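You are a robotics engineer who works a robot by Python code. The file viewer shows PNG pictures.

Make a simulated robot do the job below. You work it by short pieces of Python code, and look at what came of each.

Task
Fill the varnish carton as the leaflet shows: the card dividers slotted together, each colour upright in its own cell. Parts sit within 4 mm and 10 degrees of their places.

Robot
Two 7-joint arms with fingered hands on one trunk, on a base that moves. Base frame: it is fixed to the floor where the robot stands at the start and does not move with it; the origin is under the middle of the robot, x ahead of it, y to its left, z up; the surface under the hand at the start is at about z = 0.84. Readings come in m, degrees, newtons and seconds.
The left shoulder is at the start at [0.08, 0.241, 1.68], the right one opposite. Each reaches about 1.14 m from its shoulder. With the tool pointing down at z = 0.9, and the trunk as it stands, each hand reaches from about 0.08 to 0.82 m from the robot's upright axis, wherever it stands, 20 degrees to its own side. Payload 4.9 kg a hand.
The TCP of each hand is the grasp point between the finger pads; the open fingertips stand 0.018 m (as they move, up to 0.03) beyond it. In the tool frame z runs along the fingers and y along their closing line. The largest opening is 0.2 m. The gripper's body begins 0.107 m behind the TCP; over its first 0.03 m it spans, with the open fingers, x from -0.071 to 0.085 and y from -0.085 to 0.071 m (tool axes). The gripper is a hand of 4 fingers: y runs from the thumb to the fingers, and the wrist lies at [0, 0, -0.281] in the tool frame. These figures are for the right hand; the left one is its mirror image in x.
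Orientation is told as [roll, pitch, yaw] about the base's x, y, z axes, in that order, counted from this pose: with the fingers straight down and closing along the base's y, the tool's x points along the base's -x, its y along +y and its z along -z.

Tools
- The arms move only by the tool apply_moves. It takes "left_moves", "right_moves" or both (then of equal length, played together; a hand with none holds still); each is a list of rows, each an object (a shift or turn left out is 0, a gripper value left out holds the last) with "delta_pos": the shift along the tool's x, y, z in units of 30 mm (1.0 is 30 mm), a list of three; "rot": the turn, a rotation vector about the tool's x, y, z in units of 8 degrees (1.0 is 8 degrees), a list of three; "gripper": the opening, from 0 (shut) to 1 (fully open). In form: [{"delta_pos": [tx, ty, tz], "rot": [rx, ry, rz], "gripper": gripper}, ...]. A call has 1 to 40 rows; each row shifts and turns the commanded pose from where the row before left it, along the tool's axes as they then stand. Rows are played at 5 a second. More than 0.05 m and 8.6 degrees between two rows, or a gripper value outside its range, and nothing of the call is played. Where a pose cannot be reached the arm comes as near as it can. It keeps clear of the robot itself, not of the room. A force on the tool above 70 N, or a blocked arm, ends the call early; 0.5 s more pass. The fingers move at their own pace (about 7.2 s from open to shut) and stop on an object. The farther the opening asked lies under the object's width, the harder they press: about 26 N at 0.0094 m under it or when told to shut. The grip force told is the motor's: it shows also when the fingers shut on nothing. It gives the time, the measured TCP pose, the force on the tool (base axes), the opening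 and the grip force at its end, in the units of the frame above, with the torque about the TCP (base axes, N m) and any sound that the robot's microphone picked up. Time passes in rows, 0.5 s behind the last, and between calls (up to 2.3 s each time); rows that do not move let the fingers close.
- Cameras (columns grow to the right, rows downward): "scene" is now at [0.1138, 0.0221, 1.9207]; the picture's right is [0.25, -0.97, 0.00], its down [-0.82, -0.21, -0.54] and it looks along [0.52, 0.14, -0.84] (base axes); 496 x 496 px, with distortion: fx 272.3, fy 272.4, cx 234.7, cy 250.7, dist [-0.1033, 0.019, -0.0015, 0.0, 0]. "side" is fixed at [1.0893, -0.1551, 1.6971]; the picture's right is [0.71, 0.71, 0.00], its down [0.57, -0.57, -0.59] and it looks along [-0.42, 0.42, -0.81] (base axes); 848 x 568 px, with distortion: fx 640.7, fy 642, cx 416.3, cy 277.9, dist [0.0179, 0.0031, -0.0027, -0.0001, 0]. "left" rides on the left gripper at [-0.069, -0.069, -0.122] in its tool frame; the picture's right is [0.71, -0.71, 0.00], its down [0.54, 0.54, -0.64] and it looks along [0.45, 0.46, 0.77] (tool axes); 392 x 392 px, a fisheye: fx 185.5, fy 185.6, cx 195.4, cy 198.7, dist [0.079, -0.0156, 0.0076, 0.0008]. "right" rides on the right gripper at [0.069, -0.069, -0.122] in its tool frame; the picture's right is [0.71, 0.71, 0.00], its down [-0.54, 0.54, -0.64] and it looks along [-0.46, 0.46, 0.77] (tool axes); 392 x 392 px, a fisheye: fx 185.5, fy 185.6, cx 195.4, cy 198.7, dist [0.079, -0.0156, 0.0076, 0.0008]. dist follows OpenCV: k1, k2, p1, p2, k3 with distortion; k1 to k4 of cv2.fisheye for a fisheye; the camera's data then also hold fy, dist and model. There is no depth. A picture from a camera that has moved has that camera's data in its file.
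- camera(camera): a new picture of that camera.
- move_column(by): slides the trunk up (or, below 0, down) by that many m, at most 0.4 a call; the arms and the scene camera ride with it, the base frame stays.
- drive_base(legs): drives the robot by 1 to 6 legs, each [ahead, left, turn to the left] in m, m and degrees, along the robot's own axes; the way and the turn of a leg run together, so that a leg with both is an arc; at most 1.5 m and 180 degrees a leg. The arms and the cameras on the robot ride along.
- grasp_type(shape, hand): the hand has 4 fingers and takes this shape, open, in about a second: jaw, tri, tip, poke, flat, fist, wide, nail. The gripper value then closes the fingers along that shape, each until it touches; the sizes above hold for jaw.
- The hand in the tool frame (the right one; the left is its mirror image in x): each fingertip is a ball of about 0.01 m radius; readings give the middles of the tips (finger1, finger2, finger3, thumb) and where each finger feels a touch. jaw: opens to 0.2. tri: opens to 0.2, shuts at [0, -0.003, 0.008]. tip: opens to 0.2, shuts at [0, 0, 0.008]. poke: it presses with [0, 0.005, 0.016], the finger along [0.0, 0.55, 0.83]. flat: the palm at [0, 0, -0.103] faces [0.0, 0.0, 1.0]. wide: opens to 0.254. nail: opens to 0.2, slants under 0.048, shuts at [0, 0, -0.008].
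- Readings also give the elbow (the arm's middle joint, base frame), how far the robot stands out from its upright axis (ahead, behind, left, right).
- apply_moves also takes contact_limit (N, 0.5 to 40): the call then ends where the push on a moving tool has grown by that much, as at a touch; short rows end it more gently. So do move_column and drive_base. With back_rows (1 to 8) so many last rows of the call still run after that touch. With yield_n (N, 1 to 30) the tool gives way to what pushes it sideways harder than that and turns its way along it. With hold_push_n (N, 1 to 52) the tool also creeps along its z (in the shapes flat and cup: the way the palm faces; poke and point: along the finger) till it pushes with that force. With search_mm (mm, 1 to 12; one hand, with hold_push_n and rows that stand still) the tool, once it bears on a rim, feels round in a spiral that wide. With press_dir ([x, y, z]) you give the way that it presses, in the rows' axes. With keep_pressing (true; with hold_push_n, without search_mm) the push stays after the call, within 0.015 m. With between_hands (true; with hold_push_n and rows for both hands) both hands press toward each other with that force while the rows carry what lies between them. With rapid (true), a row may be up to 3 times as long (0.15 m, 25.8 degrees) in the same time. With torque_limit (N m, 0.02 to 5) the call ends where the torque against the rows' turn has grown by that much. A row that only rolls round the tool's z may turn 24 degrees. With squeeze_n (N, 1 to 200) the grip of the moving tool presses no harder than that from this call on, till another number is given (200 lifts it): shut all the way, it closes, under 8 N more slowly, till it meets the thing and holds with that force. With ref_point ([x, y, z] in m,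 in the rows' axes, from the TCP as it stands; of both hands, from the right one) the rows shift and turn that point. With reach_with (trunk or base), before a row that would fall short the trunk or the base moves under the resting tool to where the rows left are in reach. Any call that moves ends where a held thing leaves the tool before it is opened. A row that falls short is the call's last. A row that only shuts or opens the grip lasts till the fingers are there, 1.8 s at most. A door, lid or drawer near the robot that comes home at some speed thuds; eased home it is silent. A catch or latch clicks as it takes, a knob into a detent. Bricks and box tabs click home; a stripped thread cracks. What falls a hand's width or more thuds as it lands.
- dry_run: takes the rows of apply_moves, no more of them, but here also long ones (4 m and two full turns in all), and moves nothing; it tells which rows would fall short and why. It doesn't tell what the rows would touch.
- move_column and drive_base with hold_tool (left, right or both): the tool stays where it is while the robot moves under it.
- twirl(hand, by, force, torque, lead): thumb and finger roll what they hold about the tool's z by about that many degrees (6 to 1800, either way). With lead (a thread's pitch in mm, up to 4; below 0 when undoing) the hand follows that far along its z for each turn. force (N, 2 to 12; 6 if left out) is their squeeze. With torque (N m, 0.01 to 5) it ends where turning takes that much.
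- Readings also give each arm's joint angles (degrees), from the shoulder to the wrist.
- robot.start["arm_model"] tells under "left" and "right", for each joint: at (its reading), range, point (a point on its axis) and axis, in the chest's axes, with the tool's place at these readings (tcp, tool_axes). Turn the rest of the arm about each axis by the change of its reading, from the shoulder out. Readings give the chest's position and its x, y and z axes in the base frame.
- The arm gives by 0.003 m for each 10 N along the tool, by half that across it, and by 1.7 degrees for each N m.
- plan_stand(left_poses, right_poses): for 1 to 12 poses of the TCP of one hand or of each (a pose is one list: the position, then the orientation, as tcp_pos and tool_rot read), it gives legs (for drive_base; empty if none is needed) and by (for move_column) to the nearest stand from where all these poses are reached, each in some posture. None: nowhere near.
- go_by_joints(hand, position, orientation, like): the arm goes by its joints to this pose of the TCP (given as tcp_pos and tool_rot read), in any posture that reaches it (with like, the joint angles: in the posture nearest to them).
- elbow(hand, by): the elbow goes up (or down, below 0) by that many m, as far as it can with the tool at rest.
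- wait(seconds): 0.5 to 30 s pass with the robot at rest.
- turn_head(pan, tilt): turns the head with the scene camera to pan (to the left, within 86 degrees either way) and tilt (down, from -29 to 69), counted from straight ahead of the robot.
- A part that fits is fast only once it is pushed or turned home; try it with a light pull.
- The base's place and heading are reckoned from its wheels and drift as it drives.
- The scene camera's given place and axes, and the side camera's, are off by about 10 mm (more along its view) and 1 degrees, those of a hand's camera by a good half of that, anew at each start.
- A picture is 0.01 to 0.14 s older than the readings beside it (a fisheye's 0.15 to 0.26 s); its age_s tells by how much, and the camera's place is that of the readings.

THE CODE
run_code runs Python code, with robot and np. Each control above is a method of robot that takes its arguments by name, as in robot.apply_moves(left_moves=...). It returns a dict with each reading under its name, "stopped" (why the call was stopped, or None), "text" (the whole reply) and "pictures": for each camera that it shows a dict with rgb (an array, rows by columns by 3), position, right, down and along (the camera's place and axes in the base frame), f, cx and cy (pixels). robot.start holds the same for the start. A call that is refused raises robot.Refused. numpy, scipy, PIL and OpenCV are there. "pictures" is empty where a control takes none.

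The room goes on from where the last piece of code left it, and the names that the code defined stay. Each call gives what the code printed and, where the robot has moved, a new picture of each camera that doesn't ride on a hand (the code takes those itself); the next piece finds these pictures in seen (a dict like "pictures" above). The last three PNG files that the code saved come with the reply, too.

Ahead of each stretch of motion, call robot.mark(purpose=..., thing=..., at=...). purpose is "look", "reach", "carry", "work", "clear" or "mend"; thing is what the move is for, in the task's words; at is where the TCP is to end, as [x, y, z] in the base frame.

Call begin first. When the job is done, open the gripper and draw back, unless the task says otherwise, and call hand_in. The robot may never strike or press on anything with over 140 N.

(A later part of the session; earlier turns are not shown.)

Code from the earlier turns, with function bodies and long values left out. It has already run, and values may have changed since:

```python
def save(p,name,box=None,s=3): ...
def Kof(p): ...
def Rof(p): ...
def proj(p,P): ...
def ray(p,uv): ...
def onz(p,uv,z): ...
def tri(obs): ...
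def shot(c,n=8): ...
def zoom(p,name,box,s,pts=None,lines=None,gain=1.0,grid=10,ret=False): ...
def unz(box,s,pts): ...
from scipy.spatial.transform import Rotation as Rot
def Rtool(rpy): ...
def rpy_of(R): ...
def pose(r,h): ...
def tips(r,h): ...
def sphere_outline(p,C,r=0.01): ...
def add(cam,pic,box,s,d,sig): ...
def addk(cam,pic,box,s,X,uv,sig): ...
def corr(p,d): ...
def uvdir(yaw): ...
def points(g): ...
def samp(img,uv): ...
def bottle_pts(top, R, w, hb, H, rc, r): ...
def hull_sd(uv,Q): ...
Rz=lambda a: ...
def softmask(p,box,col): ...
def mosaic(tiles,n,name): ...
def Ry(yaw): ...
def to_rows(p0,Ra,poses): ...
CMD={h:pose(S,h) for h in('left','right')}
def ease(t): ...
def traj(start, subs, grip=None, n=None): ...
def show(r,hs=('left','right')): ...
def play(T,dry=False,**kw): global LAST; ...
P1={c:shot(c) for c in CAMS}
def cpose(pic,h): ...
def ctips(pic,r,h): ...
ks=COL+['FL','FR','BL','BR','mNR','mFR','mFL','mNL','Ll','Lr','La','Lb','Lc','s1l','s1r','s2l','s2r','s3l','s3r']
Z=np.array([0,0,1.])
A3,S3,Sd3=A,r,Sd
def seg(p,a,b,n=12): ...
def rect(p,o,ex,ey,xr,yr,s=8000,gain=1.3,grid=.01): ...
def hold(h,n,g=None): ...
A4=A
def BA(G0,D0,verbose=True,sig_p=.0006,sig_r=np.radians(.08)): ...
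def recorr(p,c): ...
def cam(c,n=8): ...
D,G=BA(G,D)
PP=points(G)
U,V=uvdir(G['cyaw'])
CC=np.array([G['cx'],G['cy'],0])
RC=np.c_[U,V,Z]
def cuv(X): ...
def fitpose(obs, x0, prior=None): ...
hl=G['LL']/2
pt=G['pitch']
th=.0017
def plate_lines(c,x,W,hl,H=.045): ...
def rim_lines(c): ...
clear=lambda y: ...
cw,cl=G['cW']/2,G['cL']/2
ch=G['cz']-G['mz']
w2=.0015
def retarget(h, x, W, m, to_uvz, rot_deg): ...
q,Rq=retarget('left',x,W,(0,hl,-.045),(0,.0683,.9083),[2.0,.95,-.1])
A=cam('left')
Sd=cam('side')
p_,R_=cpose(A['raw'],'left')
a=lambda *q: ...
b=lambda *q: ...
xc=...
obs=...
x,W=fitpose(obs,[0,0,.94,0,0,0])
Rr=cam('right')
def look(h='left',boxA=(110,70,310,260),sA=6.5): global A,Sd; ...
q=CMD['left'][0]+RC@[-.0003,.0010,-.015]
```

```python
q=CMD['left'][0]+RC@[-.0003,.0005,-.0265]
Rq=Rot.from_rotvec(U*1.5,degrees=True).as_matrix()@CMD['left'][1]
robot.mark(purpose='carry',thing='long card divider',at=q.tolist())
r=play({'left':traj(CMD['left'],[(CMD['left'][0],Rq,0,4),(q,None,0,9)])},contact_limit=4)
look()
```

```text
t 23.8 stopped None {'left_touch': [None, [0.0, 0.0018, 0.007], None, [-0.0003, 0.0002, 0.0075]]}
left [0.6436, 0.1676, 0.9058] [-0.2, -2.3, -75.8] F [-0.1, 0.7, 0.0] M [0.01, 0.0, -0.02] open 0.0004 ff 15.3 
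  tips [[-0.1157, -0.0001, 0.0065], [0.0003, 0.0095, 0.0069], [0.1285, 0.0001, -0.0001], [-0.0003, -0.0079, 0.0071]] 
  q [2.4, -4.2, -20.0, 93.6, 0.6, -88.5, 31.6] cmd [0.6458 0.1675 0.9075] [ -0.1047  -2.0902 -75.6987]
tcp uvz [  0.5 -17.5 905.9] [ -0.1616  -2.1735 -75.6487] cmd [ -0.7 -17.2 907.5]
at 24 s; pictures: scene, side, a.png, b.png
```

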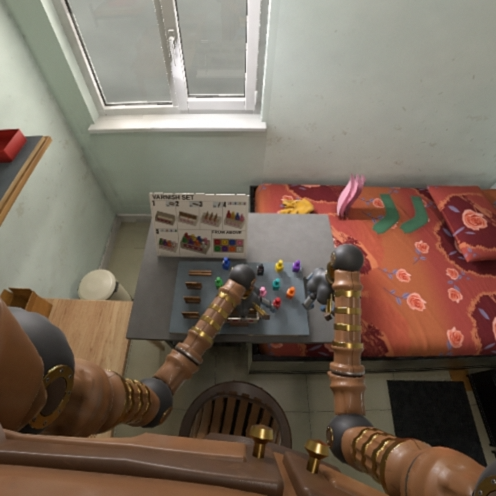

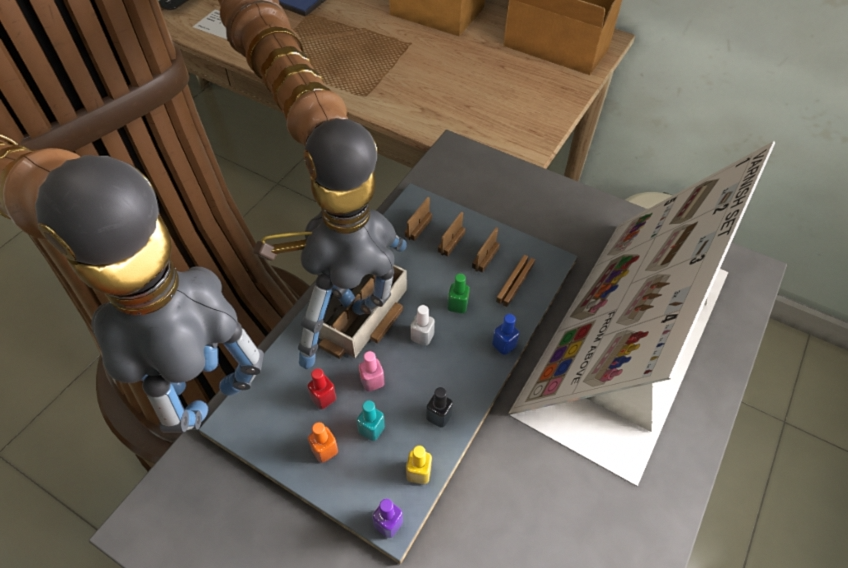

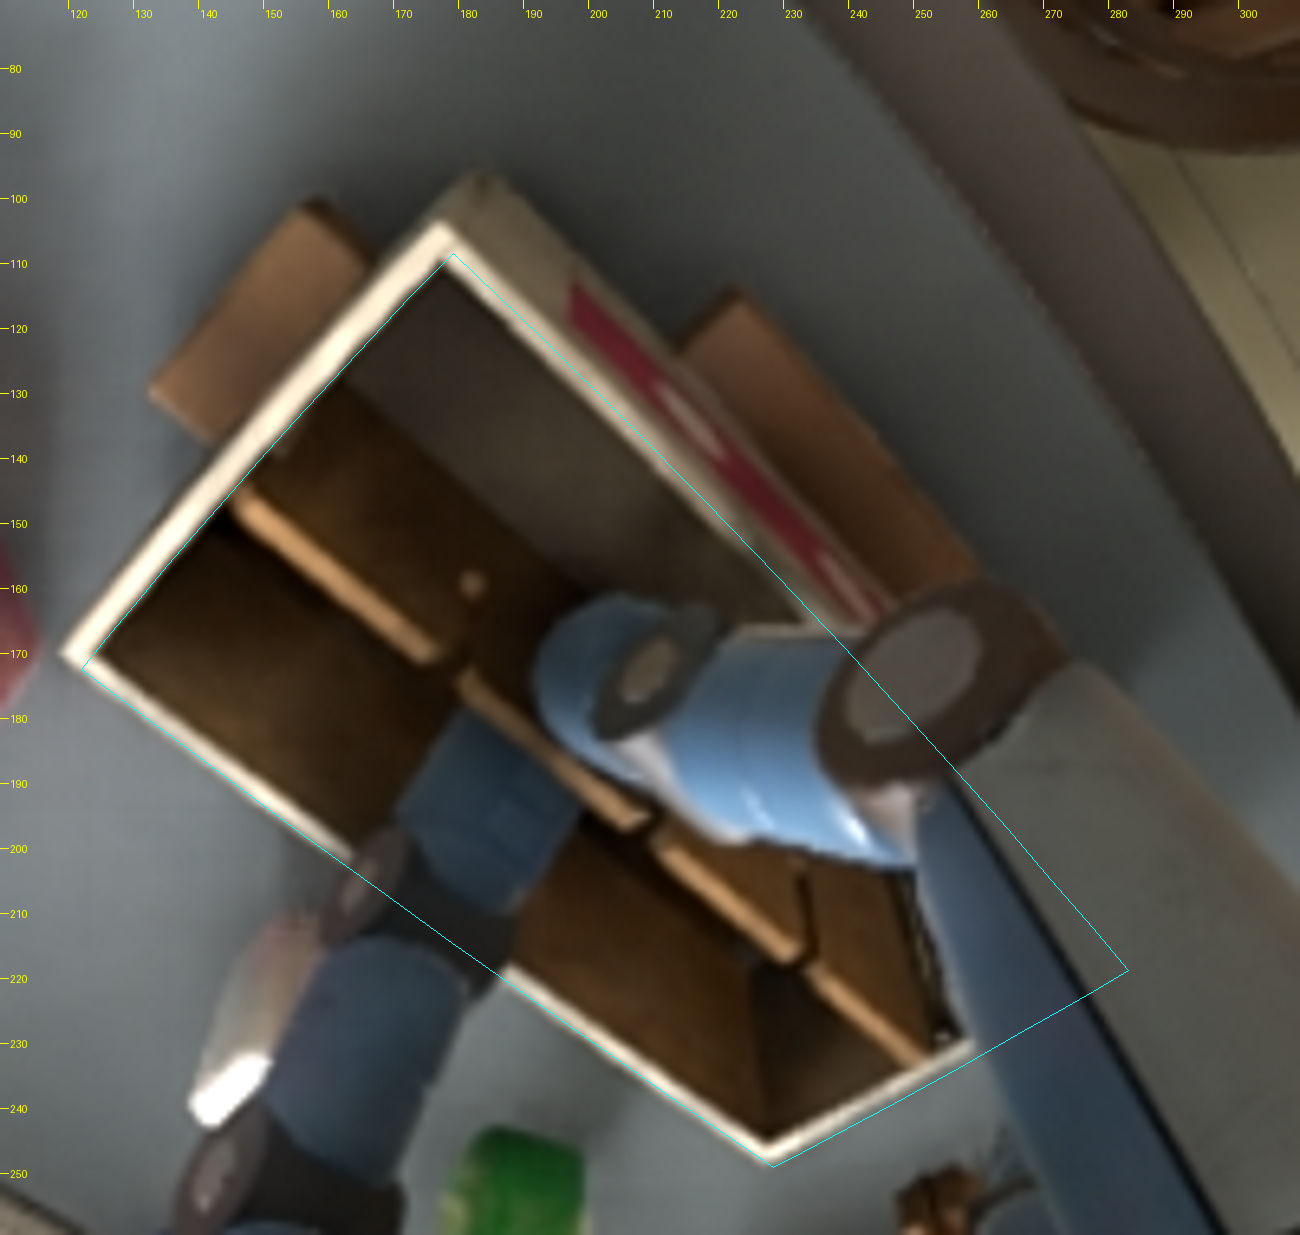

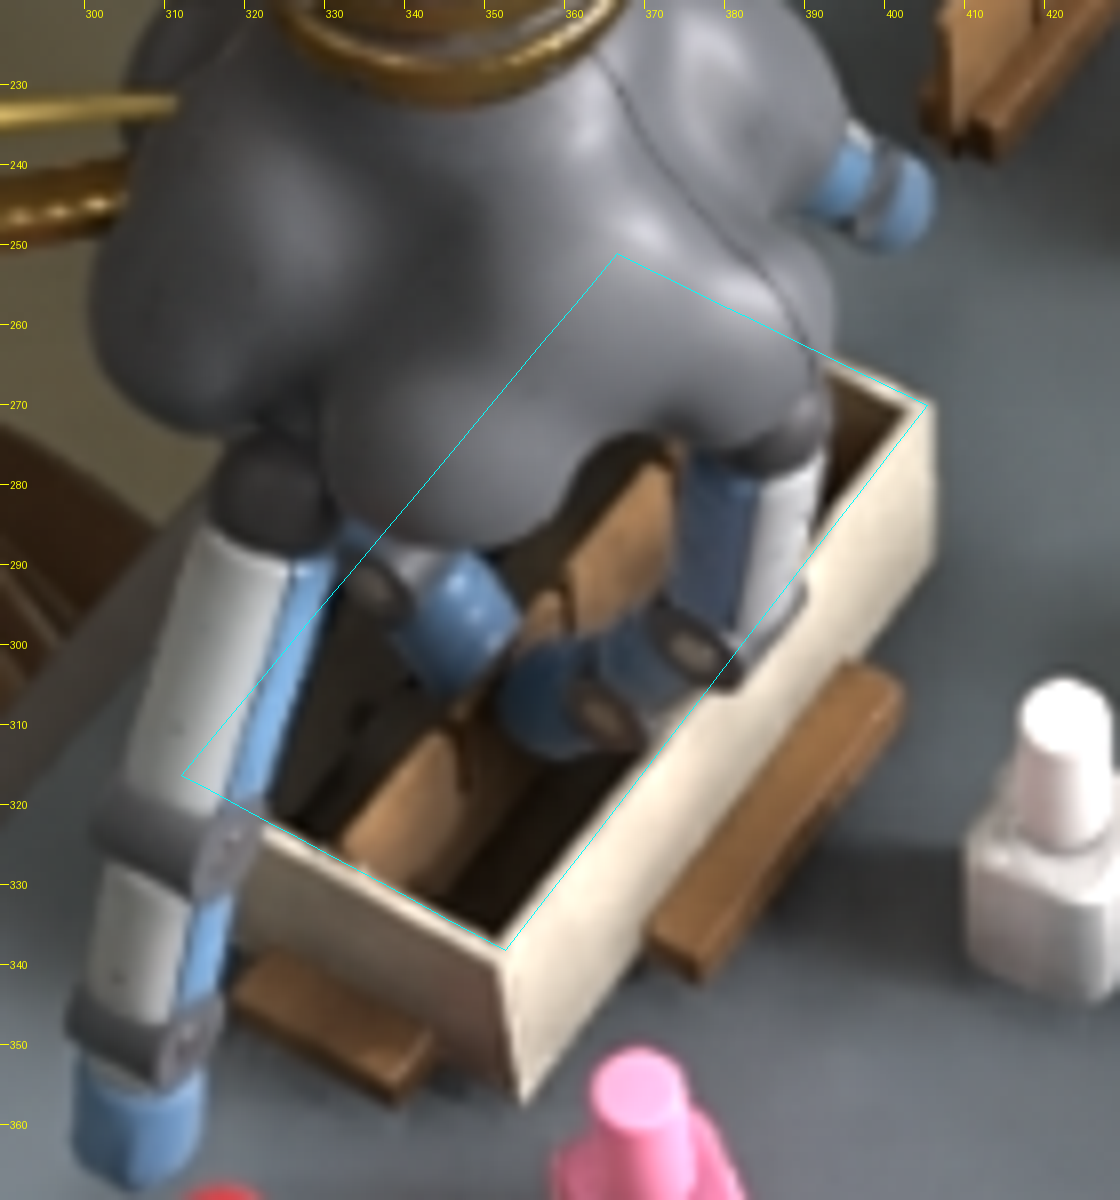

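```python
def disc(pic,uv,x=-.0105):
    c=recorr(pic,'left'); p_,R_=cpose(pic,'left'); d=R_.T@ray(c,uv)[0]; o=R_.T@(c['position']-p_); return o+d*(x-o[0])/d[0]
print('25.7',disc(P1['left'],unz((70,120),6,(510,560))),'18.8',disc(A3['raw'],unz((110,70),6,(288,856))),'shut',disc(A4['raw'],unz((110,70),6,(333,822))))
p_,R_=cpose(A['raw'],'left')
print('rim inner edge in tool',[R_.T@(X-p_) for X in onz(A,[a(300,808),a(560,992)],G['cz'])])
mosaic([zoom(p,None,(130,165,215,260),6,gain=2.2,ret=True) for p in(P1['left'],A3,A)],3,'a.png')
```

```text
25.7 [-0.0105  0.0438 -0.0085] 18.8 [-0.0105  0.0385 -0.0114] shut [-0.0105  0.0276 -0.0123]
rim inner edge in tool [array([-0.0198,  0.0319,  0.0003]), array([ 0.0297,  0.0314, -0.0016])]
at 24 s; pictures: a.png
```

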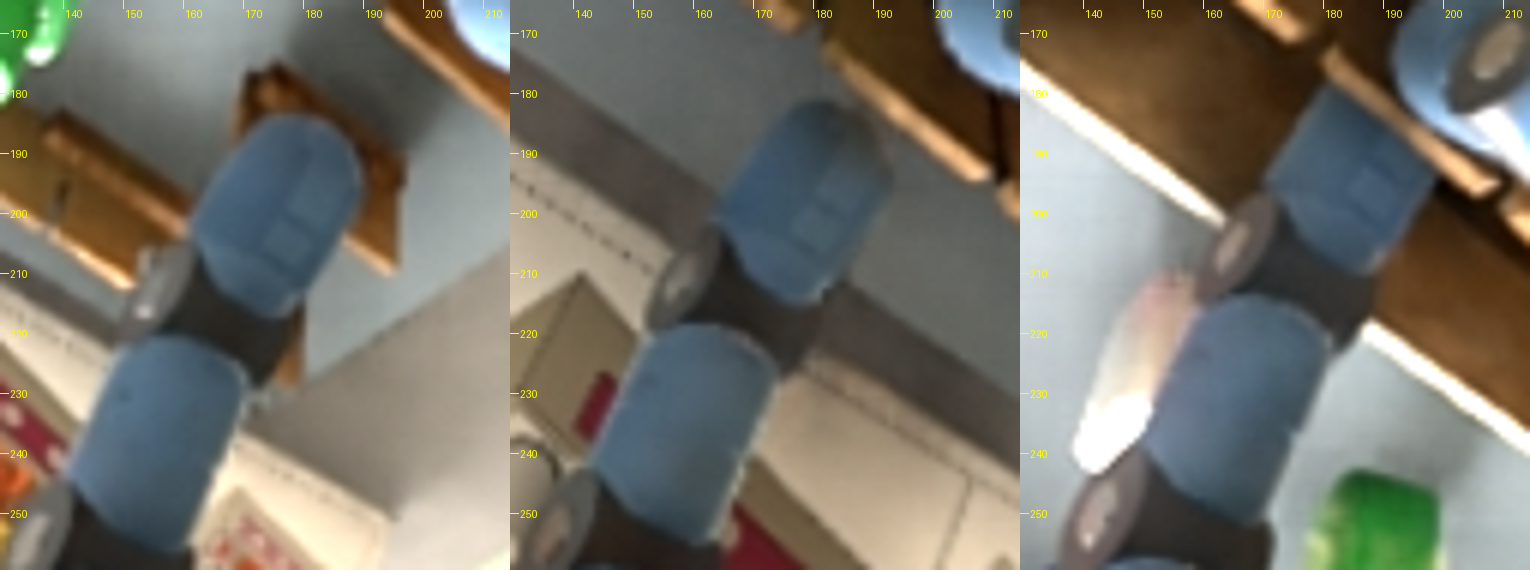

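```python
CMD['left']=(CMD['left'][0]+RC@[.0009,0,-.0017],CMD['left'][1]@Rtool([-.1,.2,-76]).T@Ry(-76))
def play(T,dry=False,**kw):
    global LAST
    a={h+'_moves':to_rows(*CMD[h],t) for h,t in T.items()}
    for rows in a.values():
        assert len(rows)<=40
        assert max(np.linalg.norm(w['rot']) for w in rows)*8<8.55 and max(np.linalg.norm(w['delta_pos']) for w in rows)*.03<.0495,'too fast'
    d=robot.dry_run(**a)
    if dry: print(d['text']); return
    assert d['text'].startswith('every row is in reach'),d['text']
    r=robot.apply_moves(**a,**kw); LAST=r
    for h,t in T.items():
        if r['stopped']:
            ps=np.array([CMD[h][0]]+[k[0] for k in t]); s=np.linspace(0,len(t),20*len(t)+1)
            dense=np.stack([np.interp(s,np.arange(len(ps)),ps[:,i]) for i in range(3)],1)
            now=(pose(r,h)[0]+cpose(robot.camera(camera=h)['pictures'][h],h)[0])/2
            i=np.argmin(np.linalg.norm(dense-now,axis=1)); Rs=[CMD[h][1]]+[k[1] for k in t]; j=min(int(s[i]),len(t)-1)
            CMD[h]=(dense[i],Rot.from_rotvec((s[i]-j)*Rot.from_matrix(Rs[j+1]@Rs[j].T).as_rotvec()).as_matrix()@Rs[j])
        else: CMD[h]=(t[-1][0],t[-1][1])
    show(r,list(T)); return r
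TILT=16; OFF=.019
def Rlean(yaw): return Ry(yaw)@Rot.from_euler('y',-TILT,degrees=True).as_matrix()
def short_grasp(i):
    yaw=13.8; u,v=uvdir(yaw); R=Rlean(yaw-90)
    pin=np.array([G[f's{i}x'],G[f's{i}y'],G['dz']-.007])-OFF*v
    return pin-R@[0,0,.008],R
g1,Rg=short_grasp(1)
print('idle tips',[cuv(g1+Rg@t) for t in([-.146,0,-.013],[-.11,0,.008],[.146,0,-.013],[.11,0,.008])])
assert (g1+Rg@[-.11,0,.008])[2]>.92
p0=CMD['left'][0]
robot.mark(purpose='clear',thing='long card divider',at=(p0+Z*.035).tolist())
t=[(p0+Z*z,CMD['left'][1],g) for z,g in[(.002,.033),(.0035,None),(.005,None),(.008,None),(.014,None),(.023,None),(.031,None),(.035,None)]]
r=play({'left':t}); look()
```

```text
idle tips [array([-15.2,  41.1, 955.5]), array([-15.2,  69.9, 925.4]), array([-15. , 321.8, 875. ]), array([-15. , 281.4, 864.7])]
t 25.9 stopped None {}
left [0.6461, 0.1676, 0.9418] [-0.1, -2.3, -75.6] F [-0.1, 0.0, 0.3] M [0.03, 0.03, 0.03] open 0.0067 ff 0.1 
  tips [[-0.1417, 0.0002, -0.0101], [-0.0005, 0.0129, 0.0077], [0.1403, 0.0002, -0.0083], [0.0001, -0.0129, 0.0076]] 
  q [2.3, -4.4, -19.9, 98.7, 0.5, -93.3, 31.7] cmd [0.6467 0.1677 0.9408] [ -0.0047  -2.2902 -75.6987]
tcp uvz [  0.8 -16.2 940.8] [ -0.0997  -2.3801 -75.5915] cmd [  0.2 -17.2 940.8]
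at 26 s; pictures: scene, side, a.png, b.png
```

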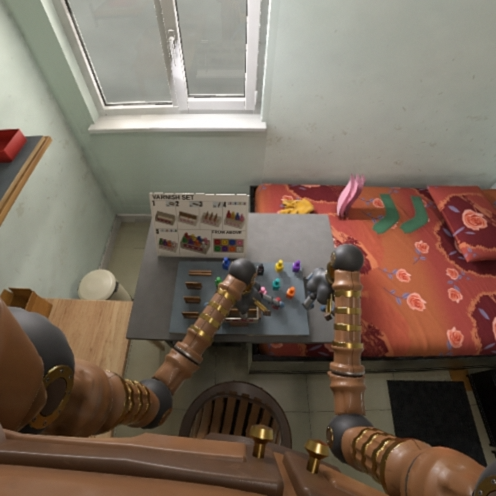

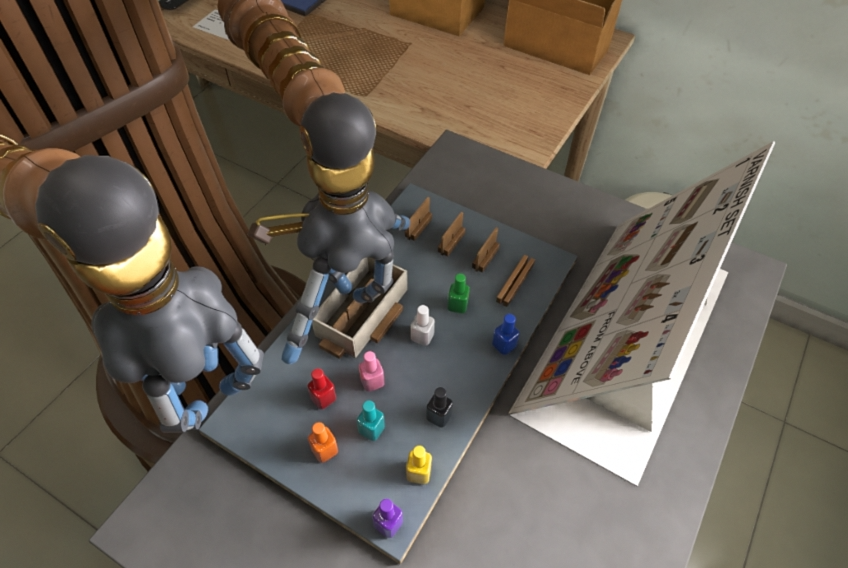

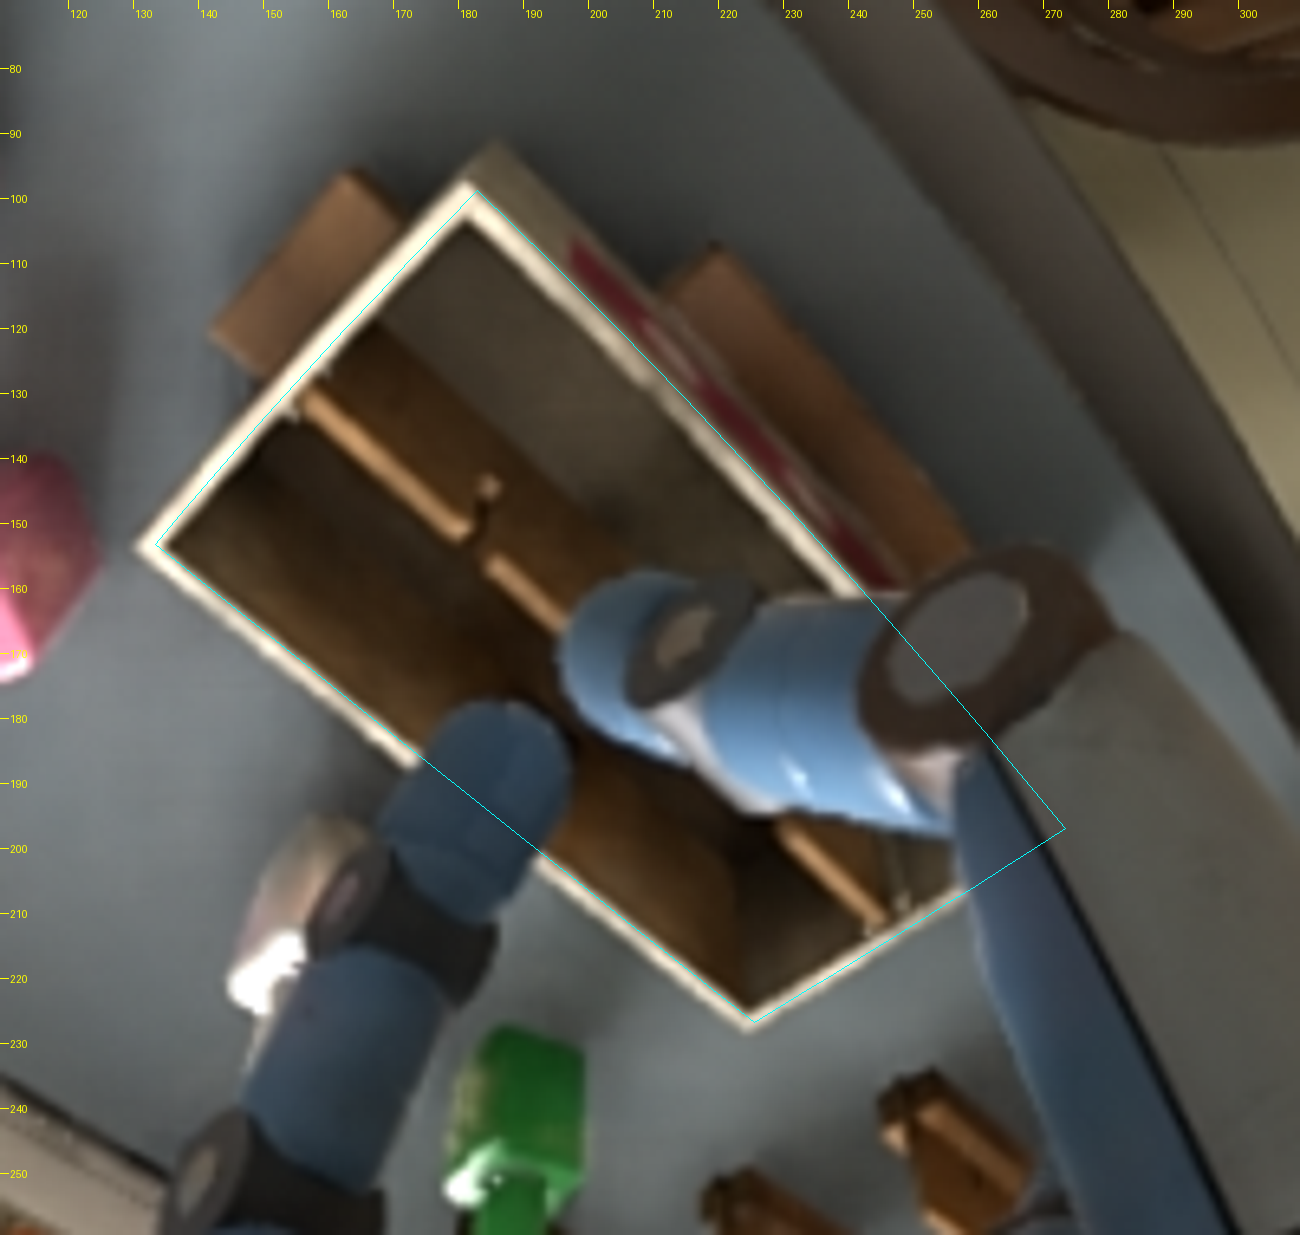

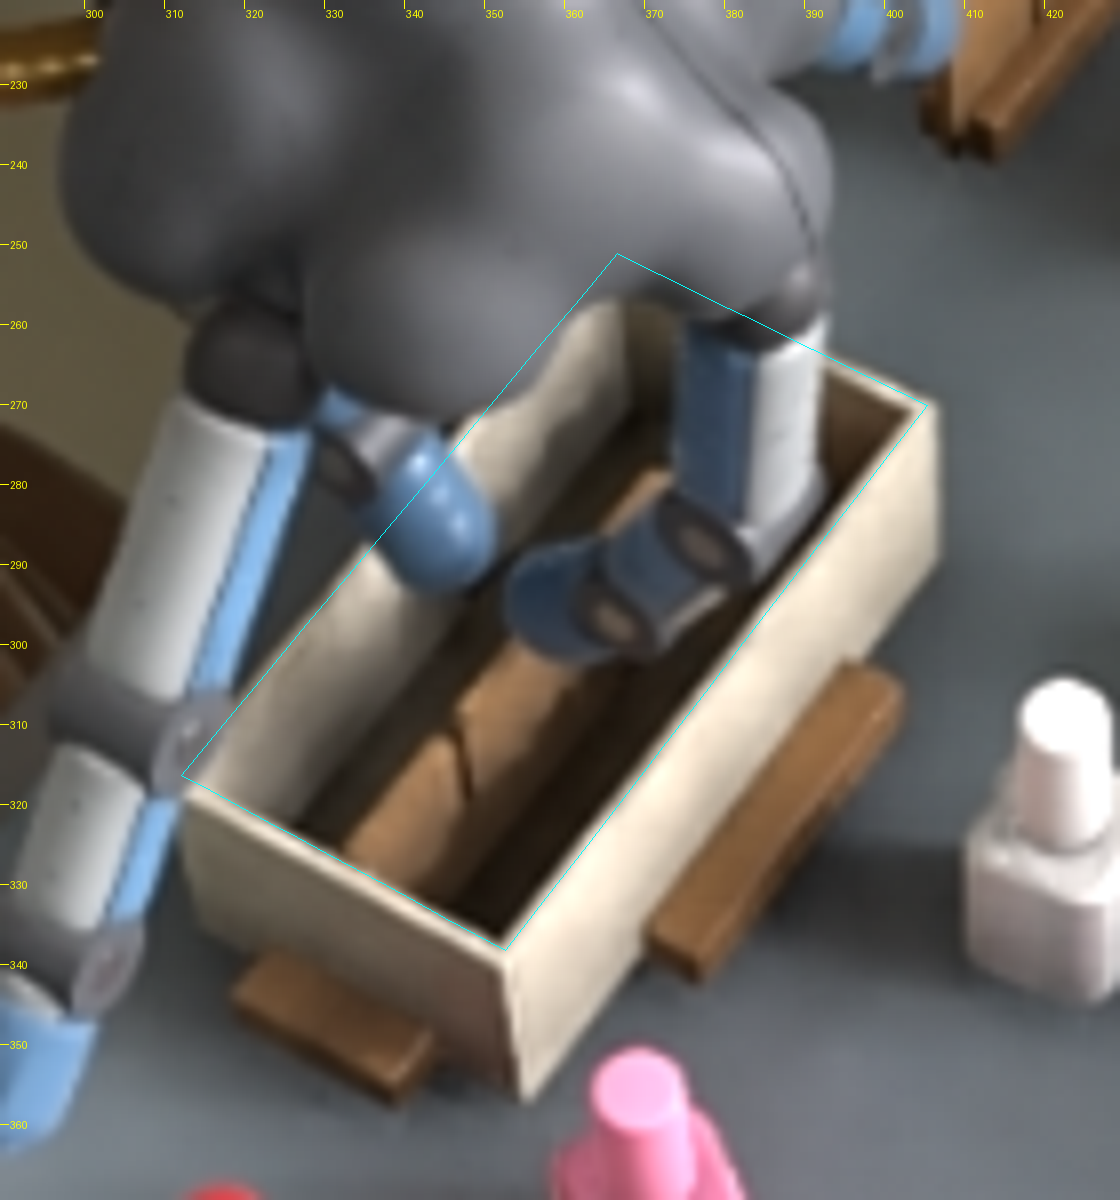

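```python
A8,Sd8=A,Sd
robot.mark(purpose='reach',thing='short card divider',at=g1.tolist())
p0=CMD['left'][0]
r=play({'left':traj(CMD['left'],[(np.r_[p0[:2],.965],None,0,4),(np.r_[g1[:2],.965],Rg,0,11),(g1,None,8,7)],{1:.08})})
A=cam('left'); Sd=cam('side'); Rr=cam('right'); p_,R_=cpose(A['raw'],'left'); print(cuv(p_),cuv(g1)); A9,Sd9,Rr9=A,Sd,Rr
zoom(A,'a.png',(60,30,310,260),5.4,gain=1.4,pts=proj(A,[PP[k] for k in ks]),lines=[sphere_outline(A,c) for c in ctips(A['raw'],r,'left')])
zoom(Sd,'b.png',(300,180,470,365),7,gain=1.2,lines=rim_lines(Sd))
zoom(Rr,'c.png',(280,70,392,200),8,gain=1.3,lines=rim_lines(Rr))
```

```text
t 29.3 stopped None {}
left [0.5834, 0.354, 0.9034] [0.1, -15.8, -76.3] F [-0.5, -0.9, 0.8] M [-0.04, 0.03, -0.02] open 0.0165 ff 0.0 
  tips [[-0.1469, 0.0, -0.0127], [-0.0002, 0.0179, 0.0073], [0.1429, -0.0001, -0.0098], [-0.0005, -0.0177, 0.0074]] 
  q [15.1, -14.1, 2.8, 101.1, 16.6, -88.2, -5.0] cmd [0.5851 0.3534 0.9028] [  0.  -16.  -76.2]
[-14.9 178.3 902. ] [-15.1 177.8 902.8]
at 29 s; pictures: scene, side, a.png, b.png, c.png
```

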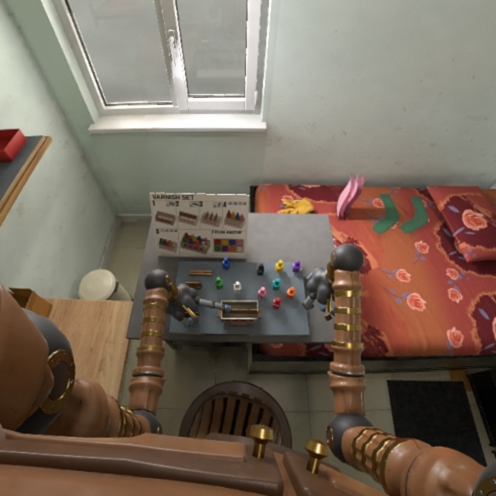

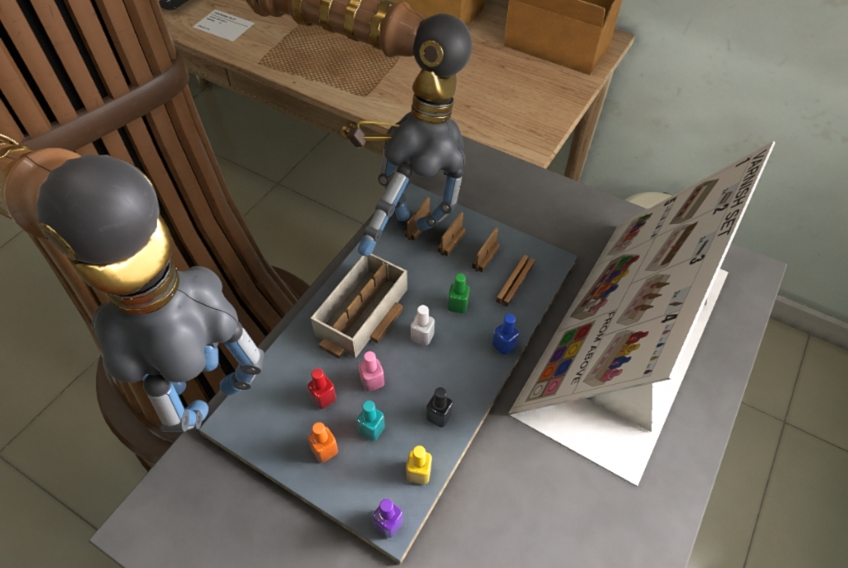

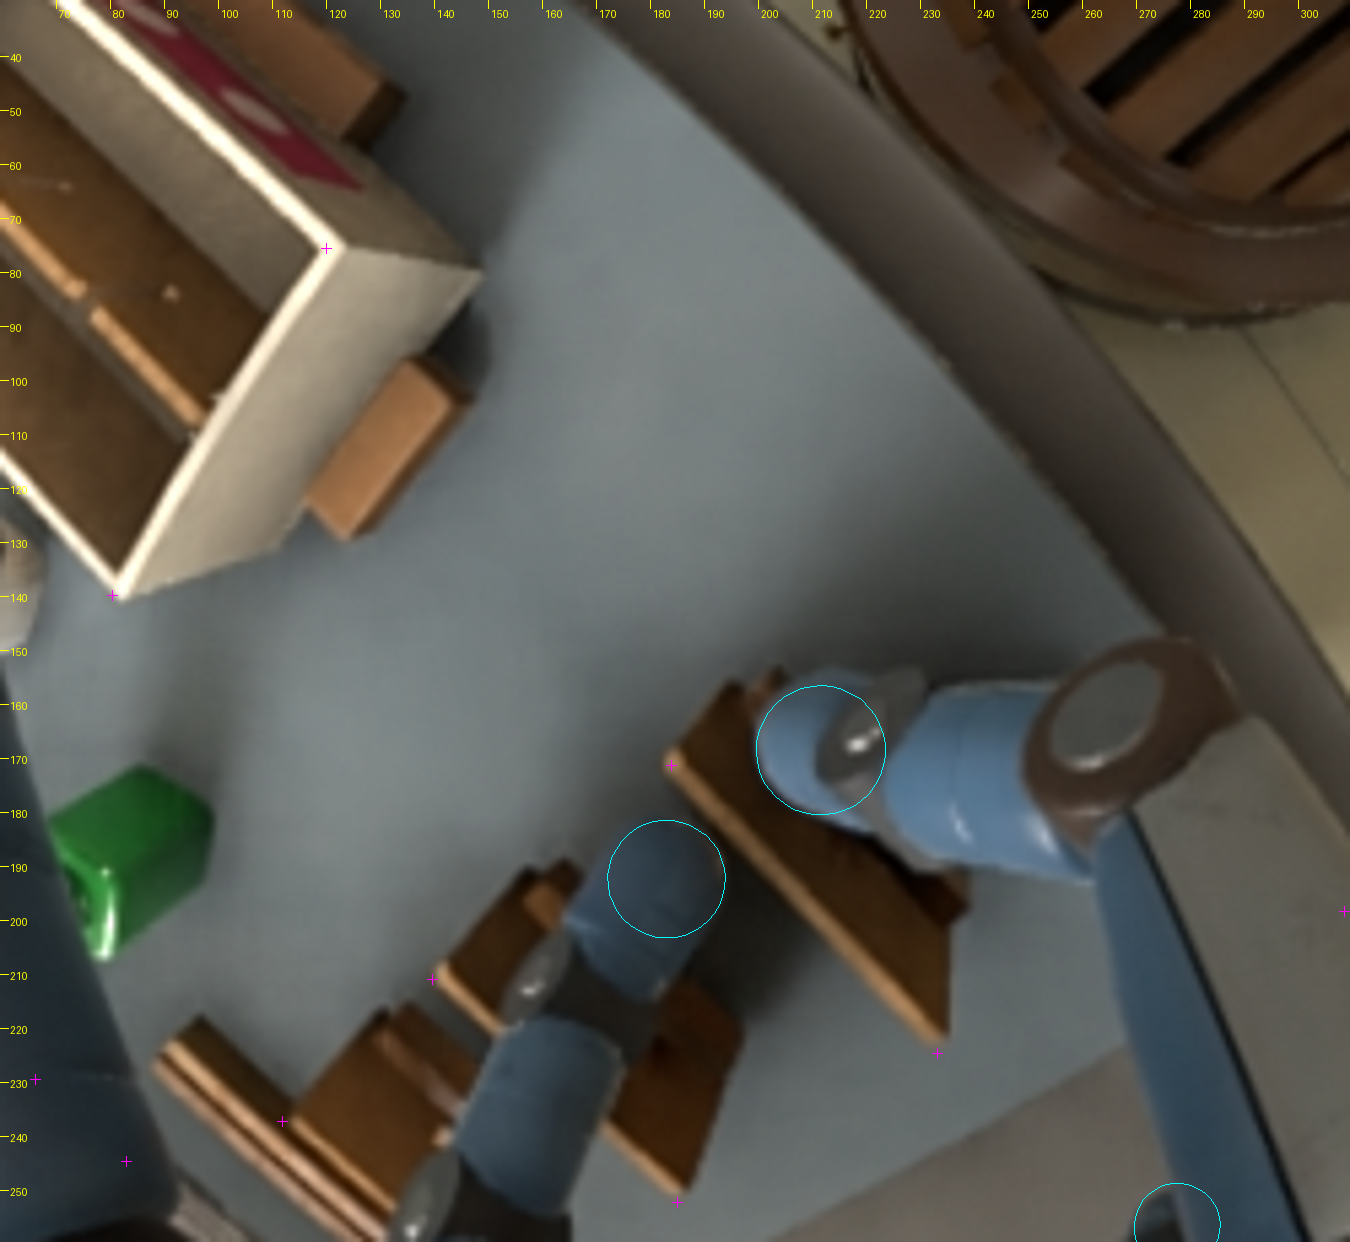

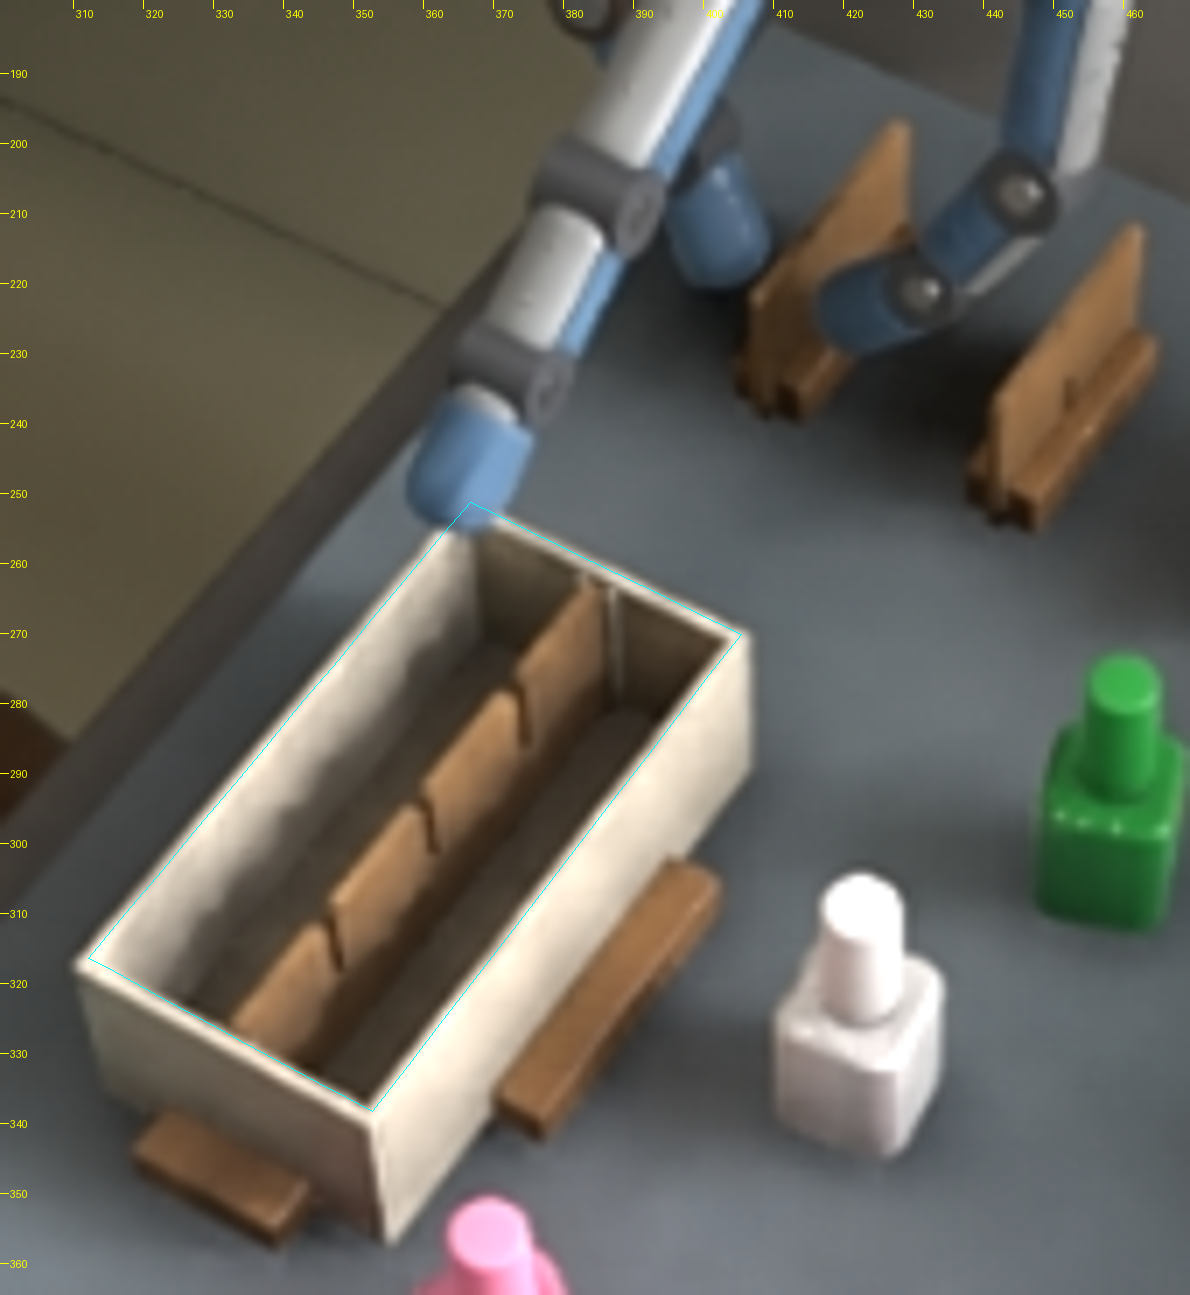

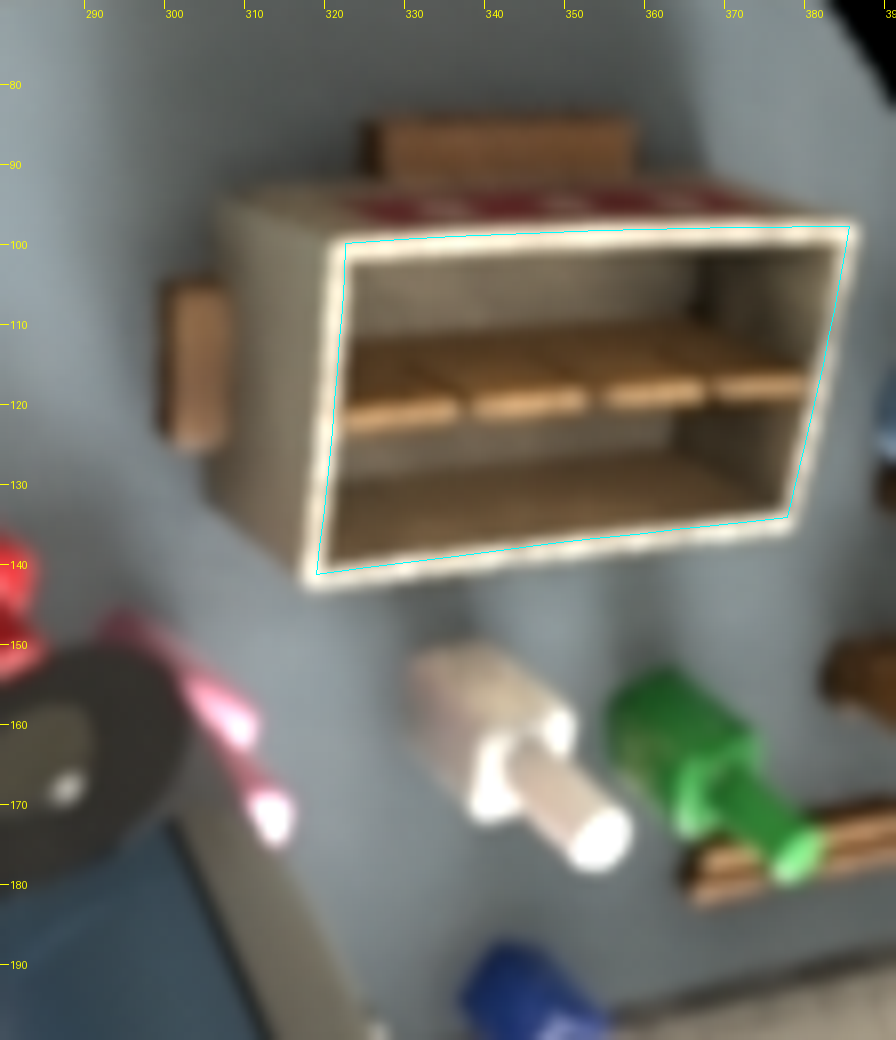

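```python
r=play({'left':hold('left',2,0.0)},squeeze_n=15)
assert r['left_finger_force']>10 and 'left_touch' in r
def short_place(v,zb,du=0):
    R=Rlean(G['cyaw']); pin=CC+RC@[OFF+du,v,zb+.0355]
    return pin-R@[0,.0003,.007],R
q,Rq=short_place(-.0373,G['cz']+.007)
robot.mark(purpose='carry',thing='short card divider',at=short_place(-.0373,.862)[0].tolist())
p0=CMD['left'][0]
r=play({'left':traj(CMD['left'],[(np.r_[p0[:2],.972],None,0,6),(np.r_[q[:2],.972],Rq,3,17),(q,None,16,5)])})
look(boxA=(110,90,310,280))
Rr=cam('right'); zoom(Rr,'c.png',(280,70,392,200),8,gain=1.3,lines=rim_lines(Rr))
```

```text
t 30.6 stopped None {'left_touch': [None, [-0.0011, 0.0007, 0.0083], None, [-0.0005, -0.0014, 0.0066]]}
left [0.5836, 0.3541, 0.9035] [0.1, -15.8, -76.3] F [-0.2, -0.1, 0.8] M [0.01, -0.01, -0.02] open 0.0 ff 14.8 
  tips [[-0.1367, 0.0002, -0.0055], [0.0, 0.0077, 0.008], [0.1336, -0.0002, -0.0025], [-0.0001, -0.0096, 0.0072]] 
  q [15.1, -14.1, 2.8, 101.1, 16.6, -88.1, -5.0] cmd [0.5851 0.3534 0.9028] [  0.  -16.  -76.2]
t 35.3 stopped None {'left_touch': [None, [-0.0002, 0.0009, 0.0075], None, [0.0001, -0.0015, 0.0069]]}
left [0.6661, 0.1508, 0.9557] [-0.1, -16.1, 13.8] F [0.6, 0.0, 0.0] M [0.02, 0.04, 0.01] open 0.0 ff 14.7 
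  tips [[-0.1172, 0.0007, 0.0064], [0.0, 0.0077, 0.008], [0.1266, -0.0002, 0.001], [-0.0001, -0.0096, 0.0072]] 
  q [16.7, -10.7, -37.4, 103.0, -15.2, -80.8, 123.6] cmd [0.6679 0.1519 0.9555] [  0.     -16.      13.8467]
tcp uvz [ 16.3 -37.  956.3] [ -0.1327 -16.1162  13.7641] cmd [ 17.1 -37.6 955.5]
at 35 s; pictures: scene, side, a.png, b.png, c.png
```

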